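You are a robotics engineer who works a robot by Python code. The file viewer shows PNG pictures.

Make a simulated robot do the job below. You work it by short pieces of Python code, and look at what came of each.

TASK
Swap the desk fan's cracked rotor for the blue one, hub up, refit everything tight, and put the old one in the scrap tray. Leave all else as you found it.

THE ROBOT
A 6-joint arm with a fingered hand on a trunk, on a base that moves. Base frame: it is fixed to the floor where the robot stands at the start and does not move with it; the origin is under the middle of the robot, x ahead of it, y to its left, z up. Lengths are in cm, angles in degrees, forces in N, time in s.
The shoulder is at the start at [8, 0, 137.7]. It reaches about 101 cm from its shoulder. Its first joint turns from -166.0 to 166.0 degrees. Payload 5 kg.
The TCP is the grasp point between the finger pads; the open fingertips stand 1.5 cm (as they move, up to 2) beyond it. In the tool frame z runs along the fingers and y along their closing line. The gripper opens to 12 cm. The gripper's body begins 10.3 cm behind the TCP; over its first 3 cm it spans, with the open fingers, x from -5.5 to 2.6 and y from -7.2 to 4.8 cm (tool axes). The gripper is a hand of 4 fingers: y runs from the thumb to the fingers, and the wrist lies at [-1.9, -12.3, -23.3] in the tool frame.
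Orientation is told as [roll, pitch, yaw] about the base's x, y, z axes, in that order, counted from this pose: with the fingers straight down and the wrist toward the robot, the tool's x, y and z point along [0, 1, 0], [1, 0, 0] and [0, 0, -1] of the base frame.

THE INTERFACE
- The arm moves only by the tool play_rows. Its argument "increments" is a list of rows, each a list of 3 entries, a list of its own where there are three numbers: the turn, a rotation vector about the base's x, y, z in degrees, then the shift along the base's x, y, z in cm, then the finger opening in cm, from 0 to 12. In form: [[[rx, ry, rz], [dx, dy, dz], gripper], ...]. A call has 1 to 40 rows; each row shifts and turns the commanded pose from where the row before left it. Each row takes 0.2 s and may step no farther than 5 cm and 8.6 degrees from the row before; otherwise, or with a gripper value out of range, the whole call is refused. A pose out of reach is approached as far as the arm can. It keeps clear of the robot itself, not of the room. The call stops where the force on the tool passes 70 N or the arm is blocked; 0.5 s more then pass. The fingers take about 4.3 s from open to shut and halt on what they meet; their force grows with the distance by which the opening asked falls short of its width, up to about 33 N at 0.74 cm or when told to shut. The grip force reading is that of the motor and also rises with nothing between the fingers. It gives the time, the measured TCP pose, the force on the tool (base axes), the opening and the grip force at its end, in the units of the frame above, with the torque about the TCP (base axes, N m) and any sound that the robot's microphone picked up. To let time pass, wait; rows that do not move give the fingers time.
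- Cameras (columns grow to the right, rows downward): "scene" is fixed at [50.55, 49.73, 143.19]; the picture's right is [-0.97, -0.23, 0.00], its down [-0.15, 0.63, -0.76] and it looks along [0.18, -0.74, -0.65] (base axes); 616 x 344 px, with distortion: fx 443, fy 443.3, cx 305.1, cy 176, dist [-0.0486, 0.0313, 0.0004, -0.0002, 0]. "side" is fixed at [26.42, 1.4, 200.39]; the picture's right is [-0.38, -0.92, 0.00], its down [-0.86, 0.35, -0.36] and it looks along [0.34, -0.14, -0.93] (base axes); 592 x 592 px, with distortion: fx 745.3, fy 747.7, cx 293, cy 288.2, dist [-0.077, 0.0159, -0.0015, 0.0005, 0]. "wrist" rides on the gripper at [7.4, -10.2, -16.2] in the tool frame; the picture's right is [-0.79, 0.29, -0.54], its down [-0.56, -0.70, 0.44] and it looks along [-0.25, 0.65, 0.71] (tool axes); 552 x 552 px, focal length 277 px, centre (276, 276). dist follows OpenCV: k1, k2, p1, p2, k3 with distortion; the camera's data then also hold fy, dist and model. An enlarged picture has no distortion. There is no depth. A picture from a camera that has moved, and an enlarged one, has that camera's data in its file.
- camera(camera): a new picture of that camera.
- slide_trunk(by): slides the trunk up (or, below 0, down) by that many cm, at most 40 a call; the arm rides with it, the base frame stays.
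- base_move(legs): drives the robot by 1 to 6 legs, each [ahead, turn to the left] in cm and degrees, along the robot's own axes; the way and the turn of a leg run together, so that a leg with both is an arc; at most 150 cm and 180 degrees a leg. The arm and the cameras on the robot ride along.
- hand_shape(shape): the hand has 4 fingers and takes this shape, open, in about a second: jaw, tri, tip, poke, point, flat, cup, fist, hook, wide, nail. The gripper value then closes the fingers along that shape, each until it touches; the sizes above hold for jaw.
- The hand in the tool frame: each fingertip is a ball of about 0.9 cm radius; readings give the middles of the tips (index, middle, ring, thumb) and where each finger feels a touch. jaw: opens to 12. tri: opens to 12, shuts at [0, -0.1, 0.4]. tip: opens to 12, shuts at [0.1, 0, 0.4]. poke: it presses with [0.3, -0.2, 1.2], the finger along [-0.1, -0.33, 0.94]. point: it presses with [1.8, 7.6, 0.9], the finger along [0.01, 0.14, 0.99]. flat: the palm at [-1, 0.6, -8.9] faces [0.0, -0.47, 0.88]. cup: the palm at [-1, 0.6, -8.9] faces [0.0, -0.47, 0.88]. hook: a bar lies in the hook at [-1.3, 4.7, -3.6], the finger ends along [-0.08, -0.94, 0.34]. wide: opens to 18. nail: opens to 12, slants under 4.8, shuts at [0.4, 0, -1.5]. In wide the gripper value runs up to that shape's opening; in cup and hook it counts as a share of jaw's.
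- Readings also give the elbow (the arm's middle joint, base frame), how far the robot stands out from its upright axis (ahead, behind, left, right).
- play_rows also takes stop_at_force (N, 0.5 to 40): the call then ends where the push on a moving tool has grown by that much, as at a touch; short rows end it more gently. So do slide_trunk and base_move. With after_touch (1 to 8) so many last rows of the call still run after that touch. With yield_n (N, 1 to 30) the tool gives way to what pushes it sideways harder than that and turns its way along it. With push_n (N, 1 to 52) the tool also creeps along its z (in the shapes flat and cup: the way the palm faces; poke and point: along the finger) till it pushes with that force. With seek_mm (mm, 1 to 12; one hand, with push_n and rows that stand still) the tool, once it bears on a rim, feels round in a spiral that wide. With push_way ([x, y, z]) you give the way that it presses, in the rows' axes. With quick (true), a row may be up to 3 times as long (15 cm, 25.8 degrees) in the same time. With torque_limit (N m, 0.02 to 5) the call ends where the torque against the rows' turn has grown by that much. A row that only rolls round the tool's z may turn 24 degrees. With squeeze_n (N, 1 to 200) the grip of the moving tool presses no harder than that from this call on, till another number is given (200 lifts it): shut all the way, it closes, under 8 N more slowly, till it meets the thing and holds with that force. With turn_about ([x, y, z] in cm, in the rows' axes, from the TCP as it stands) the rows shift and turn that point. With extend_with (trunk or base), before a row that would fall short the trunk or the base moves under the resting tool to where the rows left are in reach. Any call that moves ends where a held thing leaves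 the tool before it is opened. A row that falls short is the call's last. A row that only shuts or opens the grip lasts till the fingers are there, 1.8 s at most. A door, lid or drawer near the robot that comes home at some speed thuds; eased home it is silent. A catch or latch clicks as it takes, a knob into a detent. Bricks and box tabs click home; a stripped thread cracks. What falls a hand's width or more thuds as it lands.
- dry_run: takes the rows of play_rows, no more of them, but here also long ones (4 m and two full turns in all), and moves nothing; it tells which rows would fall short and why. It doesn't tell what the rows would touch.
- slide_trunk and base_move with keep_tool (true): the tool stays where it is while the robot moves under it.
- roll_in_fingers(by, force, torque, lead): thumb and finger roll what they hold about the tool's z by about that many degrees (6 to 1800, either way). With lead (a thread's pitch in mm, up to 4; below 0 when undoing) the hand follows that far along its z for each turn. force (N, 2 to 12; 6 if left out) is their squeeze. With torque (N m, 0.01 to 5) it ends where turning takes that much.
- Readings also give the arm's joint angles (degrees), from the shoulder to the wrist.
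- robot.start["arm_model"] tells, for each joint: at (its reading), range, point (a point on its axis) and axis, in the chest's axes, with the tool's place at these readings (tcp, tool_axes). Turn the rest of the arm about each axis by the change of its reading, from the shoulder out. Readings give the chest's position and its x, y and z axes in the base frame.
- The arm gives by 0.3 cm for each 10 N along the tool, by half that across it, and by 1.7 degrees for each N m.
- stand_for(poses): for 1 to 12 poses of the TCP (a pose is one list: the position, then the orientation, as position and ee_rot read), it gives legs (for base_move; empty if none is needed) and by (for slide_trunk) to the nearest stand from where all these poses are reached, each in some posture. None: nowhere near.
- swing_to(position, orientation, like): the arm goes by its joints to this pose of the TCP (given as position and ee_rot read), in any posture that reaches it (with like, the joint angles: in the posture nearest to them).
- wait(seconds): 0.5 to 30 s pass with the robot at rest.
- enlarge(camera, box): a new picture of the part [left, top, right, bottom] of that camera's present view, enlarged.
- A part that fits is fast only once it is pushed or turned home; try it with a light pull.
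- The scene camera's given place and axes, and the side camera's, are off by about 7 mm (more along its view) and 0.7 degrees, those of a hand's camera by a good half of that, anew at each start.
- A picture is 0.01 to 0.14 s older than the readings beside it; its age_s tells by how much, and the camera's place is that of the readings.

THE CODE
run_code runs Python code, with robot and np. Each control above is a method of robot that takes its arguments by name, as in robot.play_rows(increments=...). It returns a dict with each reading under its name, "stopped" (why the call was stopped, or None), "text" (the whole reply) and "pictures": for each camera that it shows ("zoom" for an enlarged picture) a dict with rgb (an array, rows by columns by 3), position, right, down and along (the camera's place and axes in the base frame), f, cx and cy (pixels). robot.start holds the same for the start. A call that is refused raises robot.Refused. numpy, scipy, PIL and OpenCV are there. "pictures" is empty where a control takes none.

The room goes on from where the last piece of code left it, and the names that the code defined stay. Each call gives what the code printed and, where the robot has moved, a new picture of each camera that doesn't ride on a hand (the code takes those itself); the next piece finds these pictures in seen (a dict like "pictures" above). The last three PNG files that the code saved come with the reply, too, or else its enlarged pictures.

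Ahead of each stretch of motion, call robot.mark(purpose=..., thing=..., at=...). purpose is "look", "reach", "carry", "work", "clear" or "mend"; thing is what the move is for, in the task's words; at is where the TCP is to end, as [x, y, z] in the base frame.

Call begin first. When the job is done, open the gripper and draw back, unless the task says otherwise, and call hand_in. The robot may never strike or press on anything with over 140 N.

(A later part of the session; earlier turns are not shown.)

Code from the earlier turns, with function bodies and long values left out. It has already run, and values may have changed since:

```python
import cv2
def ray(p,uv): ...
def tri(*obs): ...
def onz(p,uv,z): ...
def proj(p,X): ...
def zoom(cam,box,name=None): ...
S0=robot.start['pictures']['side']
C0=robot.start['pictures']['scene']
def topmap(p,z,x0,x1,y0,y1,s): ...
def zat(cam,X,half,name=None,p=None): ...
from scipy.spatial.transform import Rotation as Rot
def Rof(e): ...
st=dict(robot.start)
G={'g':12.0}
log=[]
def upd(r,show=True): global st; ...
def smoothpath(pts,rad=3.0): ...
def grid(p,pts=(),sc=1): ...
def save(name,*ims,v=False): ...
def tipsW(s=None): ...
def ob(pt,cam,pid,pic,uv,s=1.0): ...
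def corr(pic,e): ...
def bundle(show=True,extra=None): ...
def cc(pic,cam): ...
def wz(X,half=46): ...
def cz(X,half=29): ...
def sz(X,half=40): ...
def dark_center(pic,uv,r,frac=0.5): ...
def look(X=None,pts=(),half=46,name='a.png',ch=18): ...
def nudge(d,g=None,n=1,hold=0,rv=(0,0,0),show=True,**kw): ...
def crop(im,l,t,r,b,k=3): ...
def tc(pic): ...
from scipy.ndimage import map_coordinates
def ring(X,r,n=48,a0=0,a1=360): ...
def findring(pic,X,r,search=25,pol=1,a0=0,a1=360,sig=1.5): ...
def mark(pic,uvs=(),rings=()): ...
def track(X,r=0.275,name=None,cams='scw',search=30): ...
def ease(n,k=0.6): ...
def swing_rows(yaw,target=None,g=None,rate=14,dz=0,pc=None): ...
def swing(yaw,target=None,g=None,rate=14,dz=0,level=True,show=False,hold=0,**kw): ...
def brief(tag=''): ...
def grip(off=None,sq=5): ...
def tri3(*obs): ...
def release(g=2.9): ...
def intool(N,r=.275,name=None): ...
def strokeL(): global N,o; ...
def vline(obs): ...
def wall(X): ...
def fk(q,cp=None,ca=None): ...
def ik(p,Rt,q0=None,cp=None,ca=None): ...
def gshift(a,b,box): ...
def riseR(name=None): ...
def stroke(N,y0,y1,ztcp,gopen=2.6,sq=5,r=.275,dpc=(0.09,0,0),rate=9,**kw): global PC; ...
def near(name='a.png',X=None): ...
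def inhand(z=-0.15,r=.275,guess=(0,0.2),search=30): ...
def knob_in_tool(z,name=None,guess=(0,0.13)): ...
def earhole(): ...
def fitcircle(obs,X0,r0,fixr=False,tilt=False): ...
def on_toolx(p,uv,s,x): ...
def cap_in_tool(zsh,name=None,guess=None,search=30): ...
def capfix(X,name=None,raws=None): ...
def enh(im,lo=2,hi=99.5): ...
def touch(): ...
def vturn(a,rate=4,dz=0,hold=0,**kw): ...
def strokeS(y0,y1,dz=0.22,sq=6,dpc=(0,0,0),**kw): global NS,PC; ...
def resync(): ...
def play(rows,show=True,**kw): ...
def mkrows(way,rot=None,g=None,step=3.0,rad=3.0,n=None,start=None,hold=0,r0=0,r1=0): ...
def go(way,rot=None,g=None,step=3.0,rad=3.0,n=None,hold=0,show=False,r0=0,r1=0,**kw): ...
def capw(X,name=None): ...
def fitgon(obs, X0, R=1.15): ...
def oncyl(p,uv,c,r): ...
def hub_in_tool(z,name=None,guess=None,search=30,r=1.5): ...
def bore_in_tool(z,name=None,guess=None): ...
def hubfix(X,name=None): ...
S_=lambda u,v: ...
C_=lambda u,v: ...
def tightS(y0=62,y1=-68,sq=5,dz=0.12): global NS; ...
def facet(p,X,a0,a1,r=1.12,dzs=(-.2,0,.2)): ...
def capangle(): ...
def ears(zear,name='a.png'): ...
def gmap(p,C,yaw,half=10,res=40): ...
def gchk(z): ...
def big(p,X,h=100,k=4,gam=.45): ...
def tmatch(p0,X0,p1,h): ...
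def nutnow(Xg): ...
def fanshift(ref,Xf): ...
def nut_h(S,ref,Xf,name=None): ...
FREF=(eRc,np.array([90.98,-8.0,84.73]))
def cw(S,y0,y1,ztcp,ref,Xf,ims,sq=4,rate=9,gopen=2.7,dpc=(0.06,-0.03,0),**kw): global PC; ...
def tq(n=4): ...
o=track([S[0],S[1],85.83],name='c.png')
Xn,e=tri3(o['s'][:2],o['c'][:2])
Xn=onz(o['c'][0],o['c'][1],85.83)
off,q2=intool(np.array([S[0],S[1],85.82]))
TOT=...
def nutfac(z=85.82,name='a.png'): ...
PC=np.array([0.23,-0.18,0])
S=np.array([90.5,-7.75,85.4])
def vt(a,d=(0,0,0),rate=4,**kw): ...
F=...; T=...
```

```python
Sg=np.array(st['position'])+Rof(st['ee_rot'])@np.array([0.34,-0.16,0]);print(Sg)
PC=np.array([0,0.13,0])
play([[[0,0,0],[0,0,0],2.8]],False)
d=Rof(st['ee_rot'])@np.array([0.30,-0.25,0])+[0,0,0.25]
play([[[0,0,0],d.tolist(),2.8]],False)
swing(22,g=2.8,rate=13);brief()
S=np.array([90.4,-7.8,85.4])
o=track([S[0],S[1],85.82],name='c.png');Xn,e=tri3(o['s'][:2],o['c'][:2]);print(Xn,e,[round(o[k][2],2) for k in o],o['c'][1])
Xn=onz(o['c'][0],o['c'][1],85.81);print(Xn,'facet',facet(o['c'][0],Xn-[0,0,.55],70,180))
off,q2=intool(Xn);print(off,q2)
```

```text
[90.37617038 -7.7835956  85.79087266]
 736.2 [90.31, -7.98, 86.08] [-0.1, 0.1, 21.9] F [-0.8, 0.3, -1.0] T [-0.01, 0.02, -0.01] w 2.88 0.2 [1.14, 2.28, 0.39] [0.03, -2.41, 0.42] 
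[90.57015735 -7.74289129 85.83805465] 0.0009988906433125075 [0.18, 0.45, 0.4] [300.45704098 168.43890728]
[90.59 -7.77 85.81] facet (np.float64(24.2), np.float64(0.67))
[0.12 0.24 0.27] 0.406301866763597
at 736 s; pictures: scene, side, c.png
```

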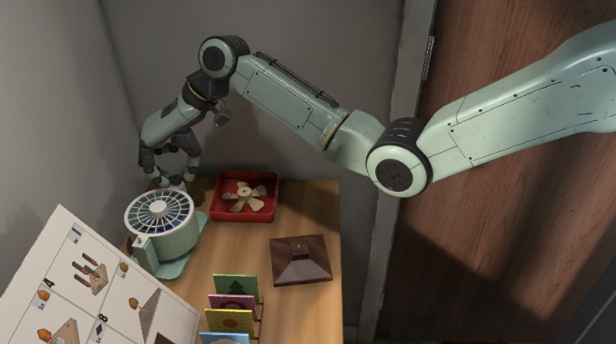

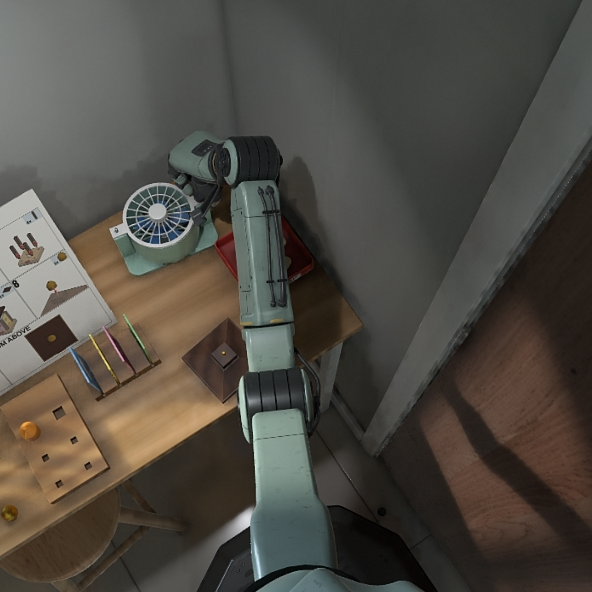

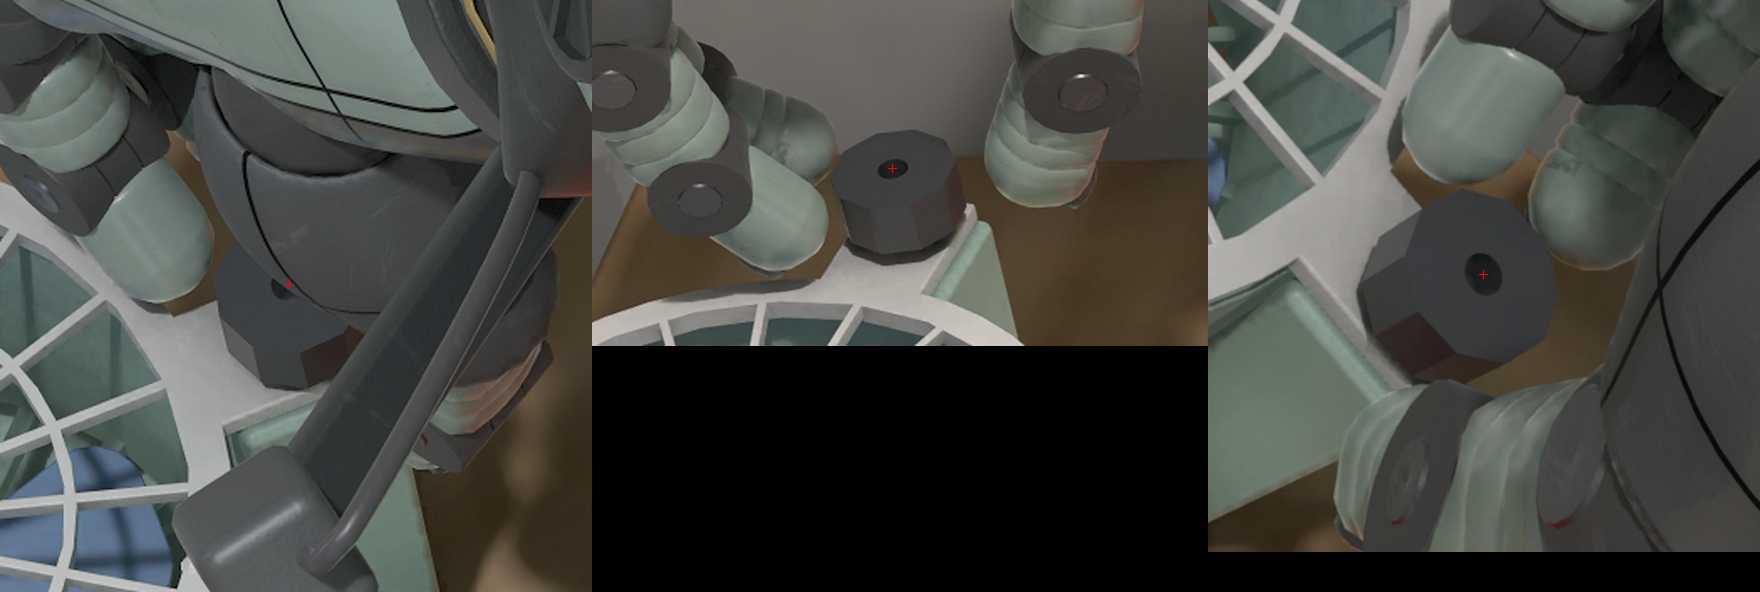

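```python
S=np.array([90.58,-7.76,85.4])
d=Rof(st['ee_rot'])@np.array([off[0]-PC[0],off[1]-PC[1],0])+[0,0,-0.06]
play([[[0,0,0],d.tolist(),0.0],[[0,0,0],[0,0,0],0.0],[[0,0,0],[0,0,0],0.0]],False,squeeze_n=8);brief();print(nutfac(),touch())
for i in range(3):
    vt(-10,rate=3.4,yield_n=1.5,torque_limit=0.1);brief();print(nutfac(),touch());T,F=tq(2);T=(2*T+st['wrist_torque'])/3;print(T,F)
    if T[2]>0.085 or st['stopped']: break
```

```text
737.2 [90.26, -7.8, 86.09] [0.1, -0.1, 21.5] F [0.78, -0.03, 0.52] T [0.03, 0.01, -0.05] w 1.41 5.6 [1.25, 1.62, 0.46] [0.0, -1.91, 0.43] 
(array([90.57, -7.75, 85.82]), (np.float64(21.0), np.float64(0.79)), 'wrist', array([0.03, 0.05]), np.float64(23.1), np.float64(0.22)) ['touch: [[0.78, 0.89, 0.48], [-0.58, 1.02, 0.51], -, [0.01, -1.01, 0.4]]']
 738.2 [90.21, -7.77, 86.05] [0.2, 0.0, 11.8] F [-0.1, 0.3, -0.6] T [0.0, 0.02, 0.07] w 1.28 6.5 [1.09, 1.41, 0.51] [-0.11, -1.79, 0.38] 
(array([90.57, -7.75, 85.82]), (np.float64(20.4), np.float64(0.82)), 'wrist', array([-0.01,  0.08]), np.float64(21.7), np.float64(0.21)) ['touch: [[0.68, 0.96, 0.52], [-0.66, 0.95, 0.51], -, [-0.12, -0.99, 0.39]]']
[-0.00666667  0.00666667  0.01666667] [-0.56  0.73  0.42]
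 740.3 [90.5, -7.64, 86.05] [0.1, -0.2, 1.9] F [-0.9, 1.8, 0.5] T [0.0, 0.03, 0.06] w 1.27 8.1 [1.1, 1.61, 0.49] [-0.03, -1.71, 0.3] 
(array([90.57, -7.75, 85.82]), (np.float64(13.6), np.float64(0.68)), 'wrist', array([-0.02,  0.1 ]), np.float64(15.6), np.float64(0.23)) ['touch: [[0.69, 1.03, 0.47], [-0.7, 0.92, 0.51], -, [-0.05, -0.92, 0.2]]']
[0.01666667 0.         0.04333333] [-1.23  0.38 -0.23]
 742.3 [90.47, -7.63, 86.06] [0.3, -0.1, -8.2] F [-1.9, 0.5, -0.3] T [0.0, 0.0, 0.11] w 1.25 7.7 [1.21, 1.5, 0.42] [-0.11, -1.65, 0.3] 
(array([90.57, -7.75, 85.82]), (np.float64(4.6), np.float64(0.81)), 'wrist', array([-0.01,  0.07]), np.float64(7.0), np.float64(0.27)) ['touch: [[0.69, 1.02, 0.43], [-0.75, 0.89, 0.57], -, [-0.01, -0.79, 0.36]]']
[0.         0.00666667 0.07      ] [-1.68  0.7  -0.17]
at 743 s; pictures: scene, side, a.png
```

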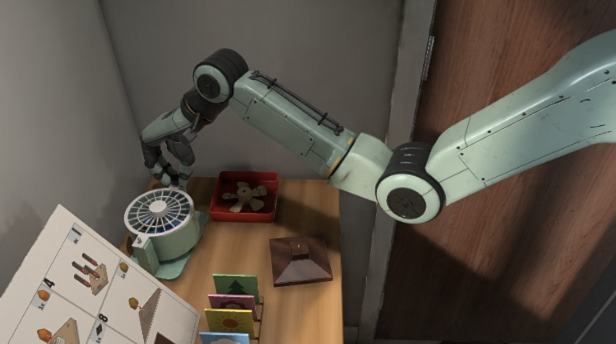

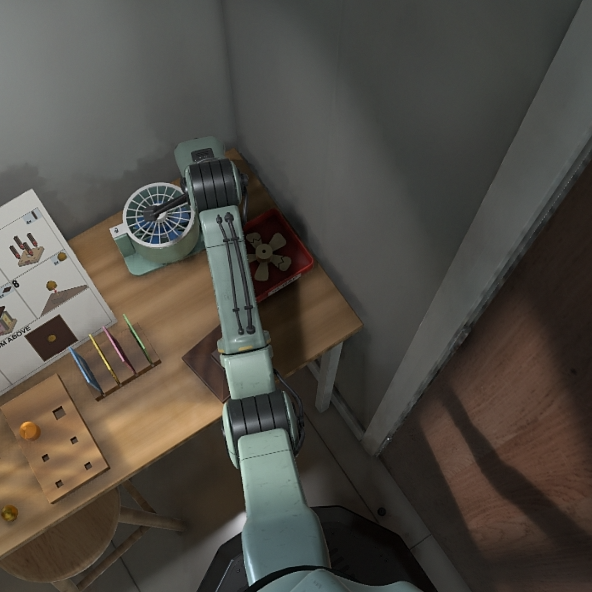

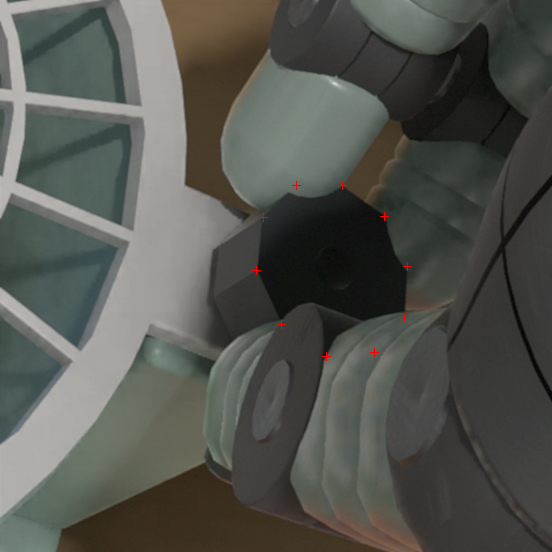

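```python
for i in range(2):
    vt(-10,rate=3.4,yield_n=1.5,torque_limit=0.1);brief();print(nutfac(),touch());T,F=tq(3);T=(3*T+st['wrist_torque'])/4;print(T,F)
    if T[2]>0.095 or st['stopped']: break
```

```text
744.4 [90.5, -7.63, 86.09] [0.1, -0.1, -18.1] F [-0.9, -0.2, -0.1] T [0.0, -0.02, 0.1] w 1.2 8.5 [1.12, 1.51, 0.38] [-0.07, -1.76, 0.4] 
(array([90.59, -7.8 , 85.82]), (np.float64(28.2), np.float64(0.81)), 'wrist', array([-0.04,  0.11]), np.float64(34.9), np.float64(0.29)) ['touch: [[0.57, 1.14, 0.38], [-0.7, 0.94, 0.44], -, [0.0, -0.9, 0.36]]']
[-0.01275 -0.01025  0.07   ] [-0.74 -0.19  0.21]
 747.0 [90.48, -7.63, 86.08] [0.4, 0.0, -28.1] F [-0.7, 0.0, 0.1] T [0.01, 0.01, 0.12] w 1.12 7.9 [1.15, 1.5, 0.44] [0.02, -1.76, 0.44] 
(array([90.88, -7.53, 85.82]), (np.float64(31.1), np.float64(0.47)), 'wrist', array([-0.03,  0.08]), np.float64(24.1), np.float64(0.27)) ['touch: [[0.61, 1.16, 0.5], [-0.65, 0.9, 0.54], -, [-0.01, -0.88, 0.4]]']
[ 0.01225 -0.005    0.08025] [-0.89  0.04  0.06]
at 749 s; pictures: scene, side, a.png
```

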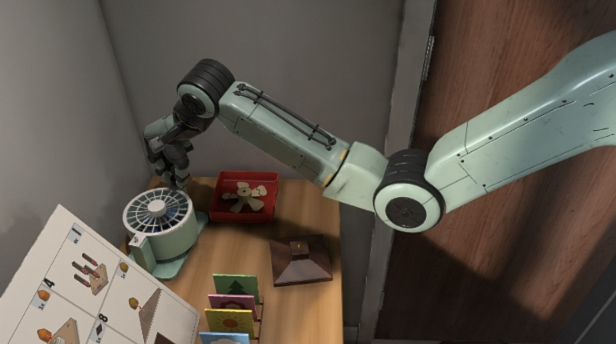

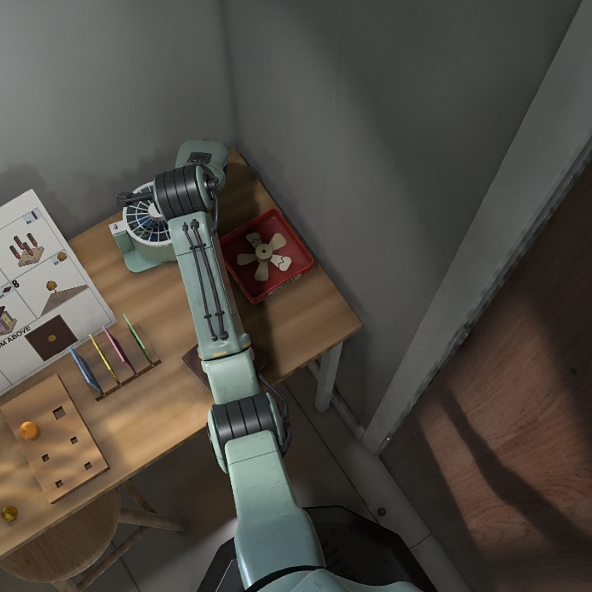

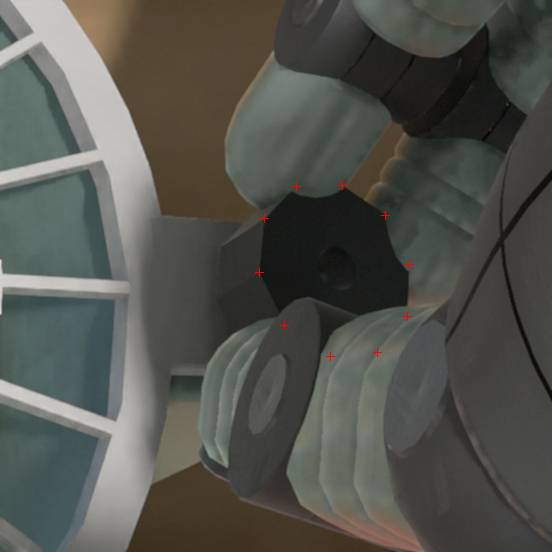

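```python
N0=np.array([92.29,-8.33,85.8])
found=[]
def scan(k,v,d=0):
    if isinstance(v,dict) and 'rgb' in v and 'along' in v:
        if v['f']>2000:
            uv=proj(v,N0);h,w=v['rgb'].shape[:2]
            if 40<uv[0]<w-40 and 30<uv[1]<h-30: found.append((k,v))
    elif d<2 and isinstance(v,dict):
        for a,b in v.items(): scan(k+'.'+str(a),b,d+1)
    elif d<2 and isinstance(v,(list,tuple)) and len(v)<50:
        for a,b in enumerate(v): scan(k+'.'+str(a),b,d+1)
for k,v in list(globals().items()):
    if k not in('found','__builtins__'): scan(k,v)
print([(k,int(v['f']),v['rgb'].shape[0]) for k,v in found])
th=[]
for k,v in found[:24]:
    u,vv=proj(v,N0).astype(int);h=int(3*v['f']/np.linalg.norm(N0-v['position']));im=np.pad(grid(v),((h,h),(h,h),(0,0)))[vv:vv+2*h,u:u+2*h];im=cv2.resize(im,(200,200));cv2.putText(im,k,(2,14),0,.5,(255,255,0),1);th.append(im)
while len(th)%8: th.append(0*th[0])
save('a.png',*[np.hstack(th[i:i+8]) for i in range(0,len(th),8)],v=True)
```

```text
[('zs1', 3361, 592), ('zs3', 4361, 592), ('zc3', 2613, 346), ('ref.sR', 10955, 592), ('ref.cR', 4642, 346), ('cR', 4642, 346), ('sR', 10955, 592), ('ps', 8760, 592), ('o.s.0', 8760, 592), ('o.s.3', 8760, 592), ('o.c.0', 4649, 346), ('o.c.3', 4649, 346), ('baseR', 4642, 346), ('sG', 3758, 592), ('eR_s', 11217, 592), ('s_', 11217, 592), ('c_', 6264, 346), ('sG2', 3758, 592), ('obs.0.0', 35042, 800), ('obs.1.0', 35042, 800), ('obs.2.0', 35042, 800), ('obs.3.0', 35042, 800), ('obs.4.0', 35042, 800), ('obs.5.0', 18598, 800), ('obs.6.0', 18598, 800), ('obs.7.0', 18598, 800), ('obs.8.0', 18598, 800), ('obs.9.0', 18598, 800), ('obs.10.0', 18598, 800), ('obs.11.0', 18598, 800), ('obs.12.0', 18598, 800), ('obs.13.0', 18598, 800), ('obs.14.0', 18598, 800), ('obs.15.0', 18598, 800), ('stR_s', 11217,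 592), ('stR_c', 6264, 346), ('PE.Rs', 8760, 592), ('PE.Rc', 4649, 346), ('eRs', 8760, 592), ('eRc', 4649, 346), ('pc_', 4649, 346), ('bs', 35042, 800), ('bc', 18598, 800), ('bw', 6654, 880), ('obw.0.0', 6654, 880), ('obw.1.0', 6654, 880), ('obw.2.0', 6654, 880), ('obw.3.0', 6654, 880), ('obw.4.0', 6654, 880), ('obw.5.0', 6654, 880), ('obw.6.0', 6654, 880), ('obw.7.0', 6654, 880), ('obw.8.0', 6654, 880), ('REF.0', 8760, 592), ('REF.1', 4649, 346), ('FREF.0', 4649, 346)]
at 749 s; pictures: a.png
```

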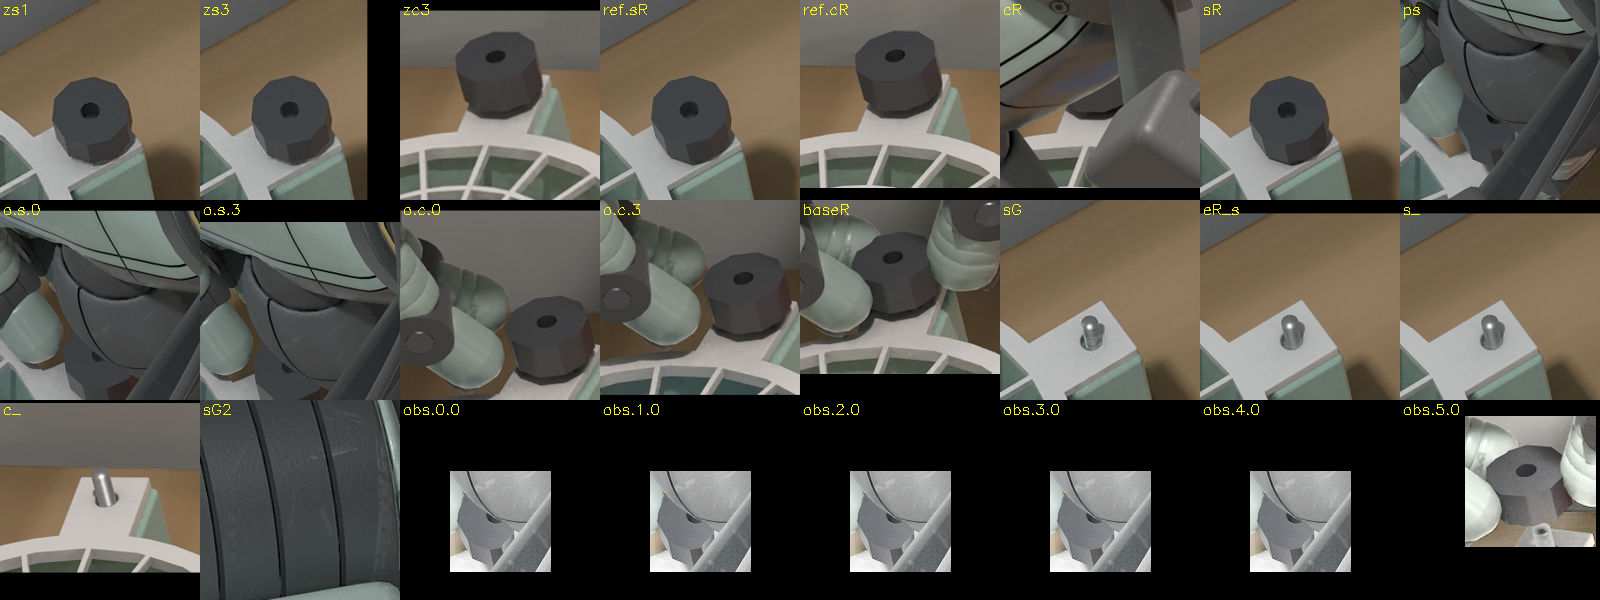

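```python
print(robot.start['arm_model'])
NF=np.array([32.8,-26.5,1.1])
for yaw in (11,-10,-30,-50,-70,-90):
    r=robot.stand_for(poses=[[32.8,-26.5,1.6,0,0,yaw],[32.8,-26.5,12,0,0,yaw]]);print(yaw,r['text'])
z1=zoom('side',[180,330,440,590]);z2=sz(NF,25)
save('a.png',enh(z1['rgb']) if False else grid(z1),grid(cc(z2,'side'),[NF]))
save('b.png',grid(S0),grid(C0),grid(robot.start['pictures']['wrist']) if 'wrist' in robot.start['pictures'] else grid(C0))
print(robot.start['text'][:1500])
```

```text
{'at': [62.39, 3.93, 0.0, 135.55, 36.09, -115.17, -39.52], 'range': [[-164.0, 164.0], [-66.0, 124.0], [0.0, 0.0], [2.0, 147.0], [-164.0, 164.0], [-115.0, 115.0], [-172.0, 172.0]], 'point': [[7.99, 0.01, 10.51], [7.99, 0.01, 0.01], [8.38, -0.73, -12.18], [11.08, -5.89, -40.34], [15.72, -14.76, -34.59], [22.68, -28.06, -17.02], [26.89, -28.07, -22.61]], 'axis': [[0.0, -0.0001, -1.0], [-0.8861, -0.4635, 0.0], [0.0, 0.0, 0.0], [-0.8861, -0.4635, 0.0], [0.3011, -0.5757, 0.7602], [-0.5084, -0.7714, -0.3827], [0.6021, -0.0007, -0.7984]], 'slides': [False, False, False, False, False, False, False], 'tcp': [34.98, -26.14, -40.32], 'tool_axes': [[0.0004, 1.0, -0.0006], [1.0, -0.0004, 0.0004], [0.0004, -0.0006, -1.0]]}
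11 legs: [[-30.0, 0.0]]
by: -50.0
-10 legs: [[0.0, -26.6], [-16.77, 0.0], [0.0, 41.6]]
by: -50.0
-30 legs: [[0.0, -45.0], [-10.61, 0.0], [0.0, 60.0]]
by: -50.0
-50 legs: [[0.0, -90.0], [-15.0, 0.0], [0.0, 105.0]]
by: -50.0
-70 legs: [[-30.0, 0.0], [0.0, 15.0]]
by: -50.0
-90 legs: [[0.0, -18.4], [-23.72, 0.0], [0.0, 18.4]]
by: -50.0
t: 0.0
position: [34.94, -26.09, 97.24]
ee_rot: [-0.1, -0.1, 0.0]
ft_force: [-0.7, -0.7, -0.5]
wrist_torque: [0.01, -0.03, 0.01]
width: 11.95
grasp_force: 0.1
shape: jaw
fingertips: [[0.81, 6.78, 0.4], [-1.34, 6.89, 0.41], [-3.59, 6.85, 0.01], [-0.07, -6.9, 0.31]]
joint angles: [62.4, 3.9, 0.0, 135.5, 36.1, -115.2, -39.5]
elbow: [10.85, -5.65, 97.01]
trunk travel left (down, up): [-65.6, 18.4]
robot x, y, heading: [0.06, -0.03, 0.0]
stands out: [44.2, 29.6, 33.8, 33.8]
chest position: [-0.02, 0.06, 137.77]
chest axes: [[1.0, 0.0, 0.0], [0.0, 1.0, 0.0001], [0.0, -0.0001, 1.0]]
at 749 s; pictures: scene, side, a.png, b.png
```

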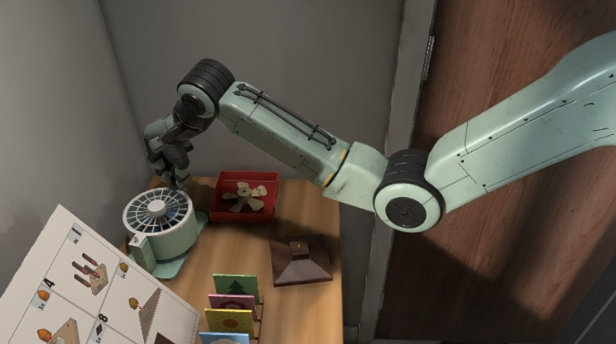

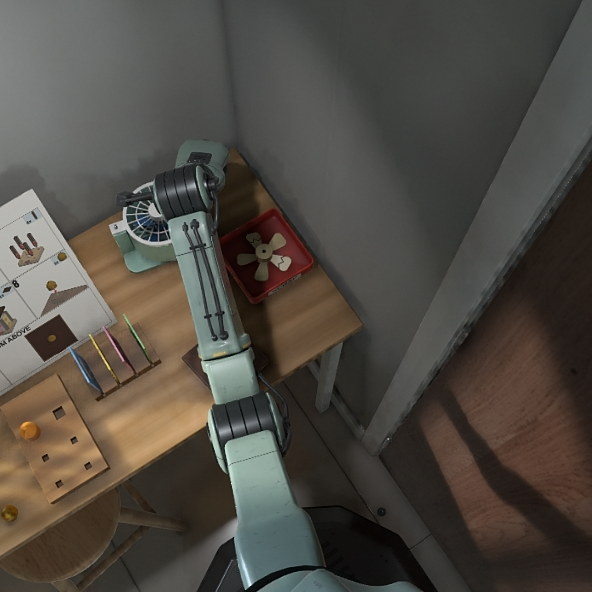

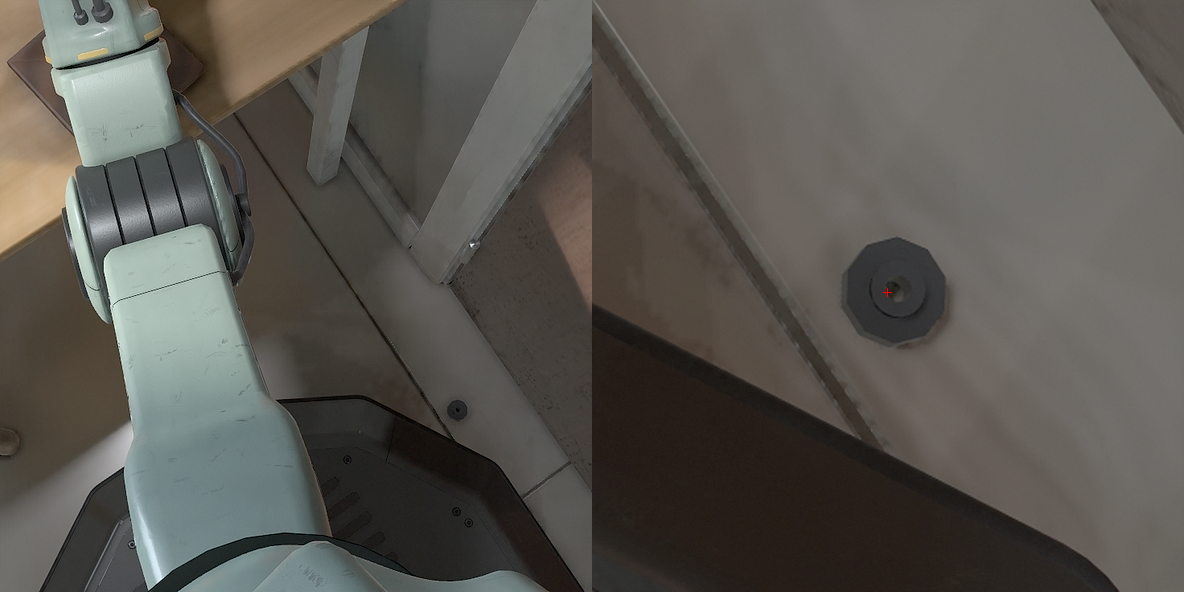

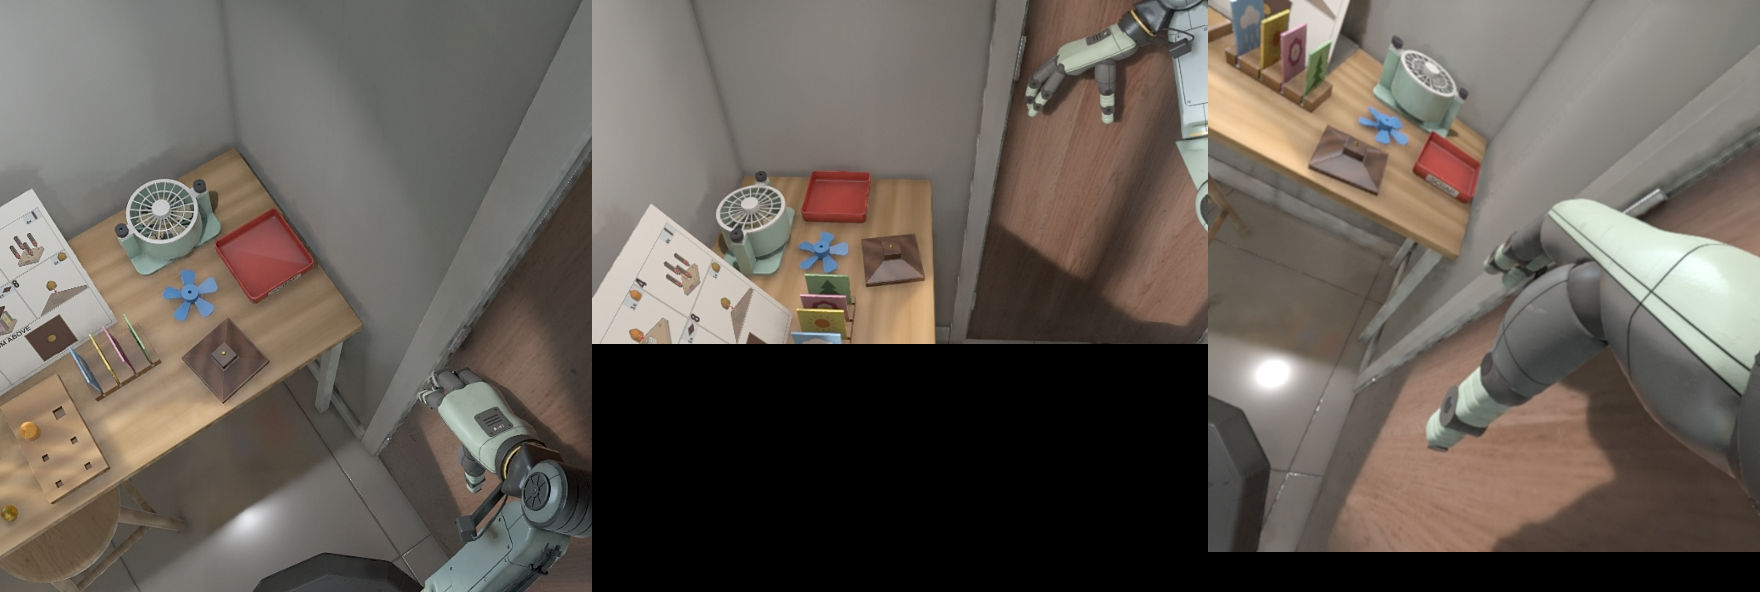

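```python
p1=cc(z1,'side');p2=cc(z2,'side')
uv,q=findring(p2,[32.8,-26.5,1.5],0.275,30,pol=0);print(uv,q)
NF=onz(p2,(303,291),1.1);print(NF,wall(NF))
for uv in [(447,287),(520,388),(591,486),(410,252),(440,283)]: X=onz(p1,uv,0);print(uv,X,np.round(wall(X),1))
for uv in [(500,0),(591,130)]: X=onz(p2,uv,0);print(uv,X,np.round(wall(X),1))
V=[onz(p2,uv,1.1)-NF for uv in [(304,237),(335,248),(354,275),(353,308),(333,335),(301,346),(268,334),(249,307),(250,274),(271,247)]]
print([ (round(np.linalg.norm(v),2),round(np.degrees(np.arctan2(v[1],v[0]))%36)) for v in V])
h=np.array([np.cos(np.radians(11.05)),np.sin(np.radians(11.05)),0])
for d in (15,20,25,30):
    print(d,[(yaw,robot.stand_for(poses=[[*(NF+d*h)[:2],0,0,0,yaw],[*(NF+d*h)[:2],12,0,0,yaw]])['text'].replace('\n',' ')) for yaw in (0,-30,-55,-79)])
for l in log:
    if l.get('shape')=='tip': print(l['fingertips'],l['width']);break
print(log[5]['fingertips'])
```

```text
[306.31095153 289.04934589] 0.22509662668419217
[ 32.75 -26.66   1.1 ] (np.float64(72.46331407400496), np.float64(6.937690979776755))
(447, 287) [ 45.95 -31.54   0.  ] [60.4 -0.4]
(520, 388) [ 32.25 -34.55   0.  ] [74.5 -0.7]
(591, 486) [ 19.49 -37.37   0.  ] [87.5 -1. ]
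(410, 252) [ 51.37 -29.17   0.  ] [54.7  0.9]
(440, 283) [ 46.69 -30.96   0.  ] [59.6  0.1]
(500, 0) [ 36.85 -33.61   0.  ] [69.8 -0.7]
(591, 130) [ 33.49 -34.3    0.  ] [73.2 -0.7]
[(np.float64(1.17), 10), (np.float64(1.19), 10), (np.float64(1.21), 12), (np.float64(1.16), 14), (np.float64(1.13), 12), (np.float64(1.18), 9), (np.float64(1.23), 8), (np.float64(1.26), 11), (np.float64(1.22), 14), (np.float64(1.16), 13)]
15 [(0, 'legs: [[0.0, -45.0], [-10.61, 0.0], [0.0, 45.0]] by: -50.0'), (-30, 'legs: [[0.0, 45.0], [10.61, 0.0], [0.0, -30.0]] by: -50.0'), (-55, 'legs: [[0.0, -26.6], [-16.77, 0.0], [0.0, 26.6]] by: -50.0'), (-79, 'legs: [[-15.0, 0.0], [0.0, 15.0]] by: -50.0')]
20 [(0, 'legs: [[0.0, 30.0]] by: -50.0'), (-30, 'legs: [[0.0, 45.0], [10.61, 0.0], [0.0, -15.0]] by: -50.0'), (-55, 'legs: [[-15.0, 0.0]] by: -50.0'), (-79, 'legs: [[0.0, -45.0], [-10.61, 0.0], [0.0, 45.0]] by: -50.0')]
25 [(0, 'legs: [[-7.5, 0.0]] by: -50.0'), (-30, 'legs: [[0.0, 45.0], [10.61, 0.0], [0.0, -15.0]] by: -50.0'), (-55, 'legs: [[0.0, -45.0], [-10.61, 0.0], [0.0, 45.0]] by: -50.0'), (-79, 'legs: [[-7.5, 0.0]] by: -50.0')]
30 [(0, 'legs: [[7.5, 0.0], [0.0, 30.0]] by: -50.0'), (-30, 'legs: [[0.0, -90.0], [-7.5, 0.0], [0.0, 90.0]] by: -50.0'), (-55, 'legs: [[0.0, -90.0], [-7.5, 0.0], [0.0, 90.0]] by: -50.0'), (-79, 'legs: [[0.0, 15.0]] by: -50.0')]
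[[0.02, 6.39, 0.49], [-1.18, -0.37, -4.96], [-3.22, -0.93, -6.3], [-0.01, -7.0, 0.25]] 11.6
[[0.07, 1.95, 0.44], [-1.21, -0.55, -5.59], [-3.29, -0.8, -6.42], [0.02, -2.07, 0.44]]
at 749 s; pictures: scene, side
```

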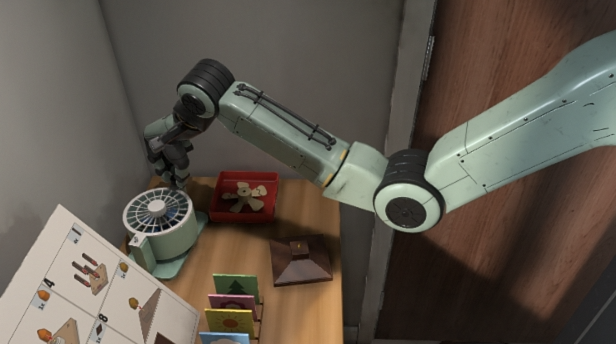

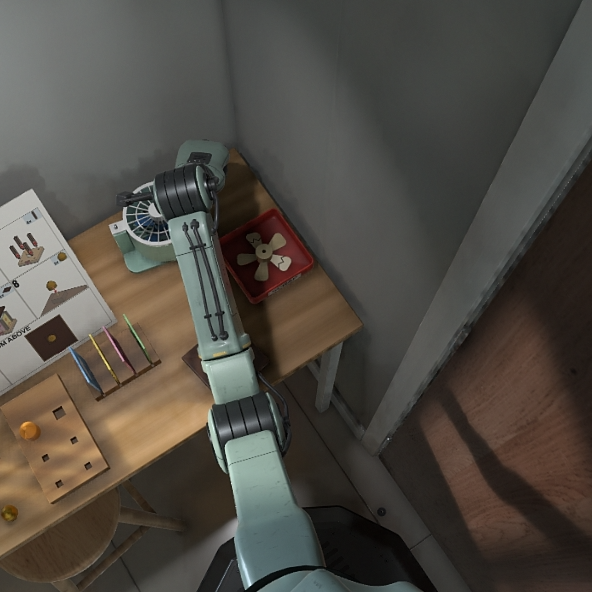

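```python
B0=np.array([12.57,1.28,0])
for d in (28,32,36,40):
    for yaw in (-10,-30,-55,-79,-95):
        r=robot.stand_for(poses=[[*(NF+d*h)[:2],0,0,0,yaw],[*(NF+d*h)[:2],5,0,0,yaw]])
        out=[]
        for cz_ in (80,88,96):
            cp=B0-d*h+[0,0,cz_];q,e=ik(np.array([NF[0],NF[1],0]),Rof([0,0,yaw]),q0=[35,-10,0,80,0,-50,0],cp=cp);pts=fk(q,cp)[2];el=pts[3]-cp
            out.append((cz_,q[[0,1,3,4,5,6]].round().astype(int).tolist(),round(e,1),[int(el@h),int(el@[-h[1],h[0],0]),int(pts[3][2])]))
        print(d,yaw,r['text'].replace('\n',' '),out)
```

```text
28 -10 legs: [[-7.5, 0.0]] by: -50.0 [(80, [52, 3, 65, 30, -39, -49], np.float64(0.0), [11, -4, 39]), (88, [52, 16, 30, 56, -22, -80], np.float64(0.0), [17, -11, 49]), (96, [50, 21, 12, 93, -15, -118], np.float64(6.0), [19, -14, 59])]
28 -30 legs: [[-7.5, 0.0]] by: -50.0 [(80, [46, 0, 68, 6, -32, -9], np.float64(0.0), [10, -2, 39]), (88, [46, 11, 37, 14, -12, -18], np.float64(0.0), [16, -8, 48]), (96, [45, 20, 12, -20, 5, 16], np.float64(5.3), [20, -12, 59])]
28 -55 legs: [[-7.5, 0.0]] by: -50.0 [(80, [37, 1, 68, -28, -39, 47], np.float64(0.0), [11, -2, 39]), (88, [37, 12, 36, -50, -22, 72], np.float64(0.0), [17, -7, 48]), (96, [38, 20, 12, -95, -15, 118], np.float64(5.4), [21, -10, 59])]
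28 -79 legs: [[0.0, -90.0], [-7.5, 0.0], [0.0, 90.0]] by: -50.0 [(80, [30, 5, 62, -40, -54, 80], np.float64(0.0), [14, -3, 39]), (88, [30, 21, 21, -60, -37, 108], np.float64(0.0), [23, -9, 51]), (96, [32, 22, 12, -71, -29, 120], np.float64(6.5), [23, -9, 59])]
28 -95 legs: [] by: -50.0 [(80, [28, 10, 55, -41, -64, 96], np.float64(0.0), [17, -5, 40]), (88, [28, 27, 12, -56, -44, 121], np.float64(1.2), [27, -10, 53]), (96, [30, 23, 12, -60, -37, 125], np.float64(7.6), [24, -9, 60])]
32 -10 legs: [[0.0, 45.0], [10.61, 0.0], [0.0, -30.0]] by: -50.0 [(80, [47, 7, 60, 27, -36, -44], np.float64(0.0), [14, -6, 40]), (88, [47, 26, 12, 78, -16, -99], np.float64(0.4), [22, -15, 52]), (96, [46, 22, 12, 92, -12, -113], np.float64(7.2), [21, -13, 59])]
32 -30 legs: [[0.0, -90.0], [-7.5, 0.0], [0.0, 90.0]] by: -50.0 [(80, [41, 5, 63, 1, -31, -1], np.float64(0.0), [13, -4, 39]), (88, [41, 19, 24, 2, -6, -3], np.float64(0.0), [20, -11, 50]), (96, [41, 22, 12, 12, 3, -12], np.float64(6.6), [22, -12, 59])]
32 -55 legs: [[0.0, -90.0], [-7.5, 0.0], [0.0, 90.0]] by: -50.0 [(80, [33, 6, 62, -31, -39, 52], np.float64(0.0), [14, -4, 39]), (88, [33, 22, 18, -69, -20, 95], np.float64(0.0), [23, -10, 51]), (96, [34, 22, 12, -86, -17, 112], np.float64(6.8), [23, -10, 59])]
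32 -79 legs: [] by: -50.0 [(80, [27, 11, 54, -41, -54, 84], np.float64(0.0), [18, -5, 40]), (88, [28, 27, 12, -62, -36, 113], np.float64(1.5), [27, -10, 53]), (96, [30, 24, 12, -67, -30, 118], np.float64(8.0), [25, -9, 60])]
32 -95 legs: [[0.0, 45.0], [10.61, 0.0], [0.0, -45.0]] by: -50.0 [(80, [25, 17, 45, -42, -63, 100], np.float64(0.0), [22, -6, 42]), (88, [26, 28, 12, -54, -45, 120], np.float64(2.9), [28, -10, 54]), (96, [28, 25, 12, -57, -38, 123], np.float64(9.2), [26, -9, 60])]
36 -10 legs: [] by: -50.0 [(80, [43, 12, 53, 25, -33, -40], np.float64(0.0), [17, -8, 41]), (88, [43, 27, 12, 73, -13, -90], np.float64(1.8), [24, -15, 53]), (96, [42, 24, 12, 90, -10, -107], np.float64(8.6), [23, -13, 60])]
36 -30 legs: [] by: -50.0 [(80, [38, 10, 56, -4, -29, 6], np.float64(0.0), [16, -6, 40]), (88, [38, 26, 12, -58, -2, 61], np.float64(1.2), [25, -13, 53]), (96, [37, 24, 12, -122, -3, 125], np.float64(8.0), [23, -12, 60])]
36 -55 legs: [] by: -50.0 [(80, [30, 12, 54, -34, -39, 57], np.float64(0.0), [18, -6, 40]), (88, [31, 27, 12, -71, -21, 99], np.float64(1.6), [26, -11, 53]), (96, [32, 24, 12, -80, -18, 108], np.float64(8.4), [25, -10, 60])]
36 -79 legs: [[0.0, 45.0], [10.61, 0.0], [0.0, -45.0]] by: -50.0 [(80, [25, 18, 44, -43, -53, 89], np.float64(0.0), [22, -7, 42]), (88, [26, 29, 12, -59, -37, 111], np.float64(3.3), [28, -10, 54]), (96, [28, 25, 12, -64, -31, 116], np.float64(9.7), [26, -9, 60])]
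36 -95 legs: [[7.5, 0.0]] by: -50.0 [(80, [23, 27, 29, -44, -60, 107], np.float64(0.0), [28, -8, 45]), (88, [25, 30, 12, -52, -45, 119], np.float64(4.8), [29, -9, 54]), (96, [26, 27, 12, -55, -39, 122], np.float64(10.9), [27, -9, 61])]
40 -10 legs: [[0.0, -15.0]] by: -50.0 [(80, [40, 18, 44, 24, -29, -36], np.float64(0.0), [20, -10, 42]), (88, [39, 29, 12, 65, -11, -80], np.float64(3.5), [25, -14, 54]), (96, [38, 26, 12, 84, -8, -98], np.float64(10.1), [24, -13, 61])]
40 -30 legs: [] by: -50.0 [(80, [34, 16, 48, -9, -27, 13], np.float64(0.0), [20, -8, 41]), (88, [34, 28, 12, -53, -5, 58], np.float64(2.9), [26, -12, 54]), (96, [34, 25, 12, -92, -4, 97], np.float64(9.7), [25, -11, 60])]
40 -55 legs: [[0.0, 45.0], [10.61, 0.0], [0.0, -45.0]] by: -50.0 [(80, [28, 19, 44, -38, -38, 64], np.float64(0.0), [22, -7, 42]), (88, [28, 29, 12, -67, -22, 96], np.float64(3.5), [28, -10, 54]), (96, [29, 26, 12, -74, -19, 104], np.float64(10.1), [26, -10, 61])]
40 -79 legs: [[7.5, 0.0]] by: -50.0 [(80, [23, 29, 26, -47, -49, 97], np.float64(0.0), [29, -9, 46]), (88, [24, 31, 12, -57, -37, 110], np.float64(5.3), [29, -9, 54]), (96, [26, 27, 12, -61, -32, 114], np.float64(11.5), [27, -9, 61])]
40 -95 legs: None by: None [(80, [22, 37, 12, -47, -54, 115], np.float64(1.3), [33, -10, 49]), (88, [23, 32, 12, -50, -46, 118], np.float64(6.8), [30, -9, 55]), (96, [24, 28, 12, -53, -39, 121], np.float64(12.7), [28, -9, 62])]
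at 749 s; pictures: scene, side
```

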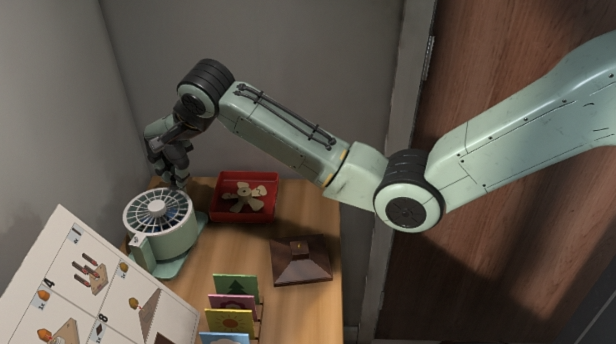

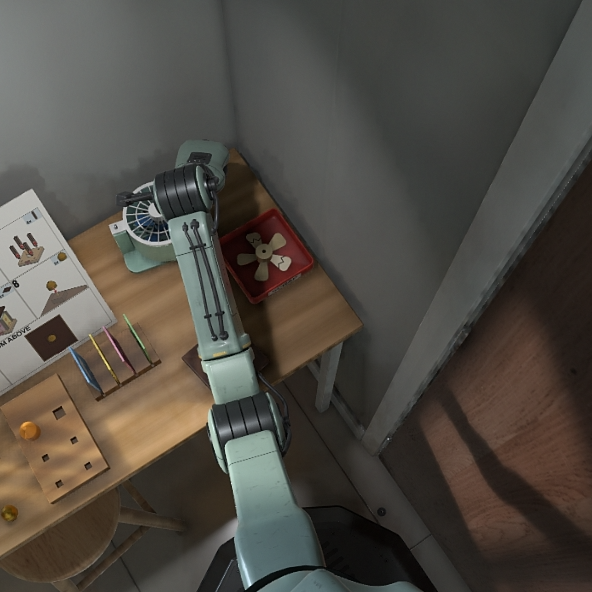

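```python
def dry_to(*poses):
    p=np.array(st['position']);R=Rof(st['ee_rot']);rows=[]
    for X,r in poses:
        Rt=np.array(r) if np.ndim(r)==2 else Rof(r)
        rows.append([Rot.from_matrix(Rt@R.T).as_rotvec(degrees=True).tolist(),(np.array(X)-p).tolist(),3.0]);p=np.array(X);R=Rt
    return robot.dry_run(increments=rows)['text']
for d in (16,20,24):
    for dz in (-7,-5,3,5,8,12,18):
        print(d,dz,robot.stand_for(poses=[[*(NF+d*h)[:2],dz,0,0,-79]])['text'].replace('\n',' '),end=' | ')
    print()
    for cz_ in (84,86,88):
        cp=B0-d*h+[0,0,cz_];q,e=ik(np.array([NF[0],NF[1],0]),Rof([0,0,-79]),q0=[35,-10,0,80,0,-50,0],cp=cp);pts=fk(q,cp)[2];el=pts[3]-cp
        X=NF+d*h;X[2]=129.7-cz_
        print('  ',cz_,q[[0,1,3,4,5,6]].round().astype(int).tolist(),round(e,1),[int(el@h),int(el@[-h[1],h[0],0]),int(pts[3][2])],dry_to(([70,-10,90],[0,0,-50]),(X,[0,0,-79])).replace('\n',' '))
```

```text
16 -7 legs: None by: None | 16 -5 legs: None by: None | 16 3 legs: [[0.0, -45.0], [-10.61, 0.0], [0.0, 45.0]] by: -50.0 | 16 5 legs: [[0.0, -90.0], [-7.5, 0.0], [0.0, 90.0]] by: -50.0 | 16 8 legs: [] by: -50.0 | 16 12 legs: [] by: -50.0 | 16 18 legs: [] by: -40.0 | 
   84 [43, -5, 66, -41, -42, 74] 0.0 [8, 0, 43] every row is in reach fingertips at the last pose, as now bent (base frame): [[49.8, -24.9, 45.1], [47.6, -25.2, 45.1], [45.0, -23.8, 53.3], [48.1, -22.0, 45.2]]
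   86 [43, -3, 60, -45, -39, 79] 0.0 [9, -1, 45] every row is in reach fingertips at the last pose, as now bent (base frame): [[49.8, -24.9, 43.1], [47.6, -25.2, 43.1], [45.0, -23.8, 51.3], [48.1, -22.0, 43.2]]
   88 [43, 0, 52, -49, -36, 84] 0.0 [10, -2, 47] every row is in reach fingertips at the last pose, as now bent (base frame): [[49.8, -24.9, 41.1], [47.6, -25.2, 41.1], [45.0, -23.8, 49.3], [48.1, -22.0, 41.2]]
20 -7 legs: None by: None | 20 -5 legs: None by: None | 20 3 legs: [[-7.5, 0.0]] by: -50.0 | 20 5 legs: [[0.0, -90.0], [-7.5, 0.0], [0.0, 90.0]] by: -50.0 | 20 8 legs: [] by: -50.0 | 20 12 legs: [] by: -50.0 | 20 18 legs: [] by: -40.0 | 
   84 [38, -1, 62, -43, -45, 79] 0.0 [10, -1, 43] every row is in reach fingertips at the last pose, as now bent (base frame): [[53.7, -24.2, 45.1], [51.5, -24.5, 45.1], [48.9, -23.0, 53.3], [52.0, -21.2, 45.2]]
   86 [38, 1, 55, -46, -41, 84] 0.0 [11, -3, 45] every row is in reach fingertips at the last pose, as now bent (base frame): [[53.7, -24.2, 43.1], [51.5, -24.5, 43.1], [48.9, -23.0, 51.3], [52.0, -21.2, 43.2]]
   88 [38, 5, 46, -51, -38, 90] 0.0 [13, -4, 47] every row is in reach fingertips at the last pose, as now bent (base frame): [[53.7, -24.2, 41.1], [51.5, -24.5, 41.1], [48.9, -23.0, 49.3], [52.0, -21.2, 41.2]]
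24 -7 legs: None by: None | 24 -5 legs: None by: None | 24 3 legs: [[0.0, -90.0], [-7.5, 0.0], [0.0, 90.0]] by: -50.0 | 24 5 legs: [] by: -50.0 | 24 8 legs: [] by: -50.0 | 24 12 legs: [] by: -50.0 | 24 18 legs: [] by: -40.0 | 
   84 [34, 4, 56, -44, -46, 84] 0.0 [13, -3, 43] every row is in reach fingertips at the last pose, as now bent (base frame): [[57.6, -23.4, 45.1], [55.4, -23.7, 45.1], [52.9, -22.3, 53.3], [55.9, -20.5, 45.2]]
   86 [34, 7, 48, -47, -43, 89] 0.0 [15, -4, 46] every row is in reach fingertips at the last pose, as now bent (base frame): [[57.6, -23.4, 43.1], [55.4, -23.7, 43.1], [52.9, -22.3, 51.3], [55.9, -20.5, 43.2]]
   88 [34, 11, 38, -53, -39, 96] 0.0 [17, -6, 48] every row is in reach fingertips at the last pose, as now bent (base frame): [[57.6, -23.4, 41.1], [55.4, -23.7, 41.1], [52.9, -22.3, 49.3], [55.9, -20.5, 41.2]]
at 749 s; pictures: scene, side
```

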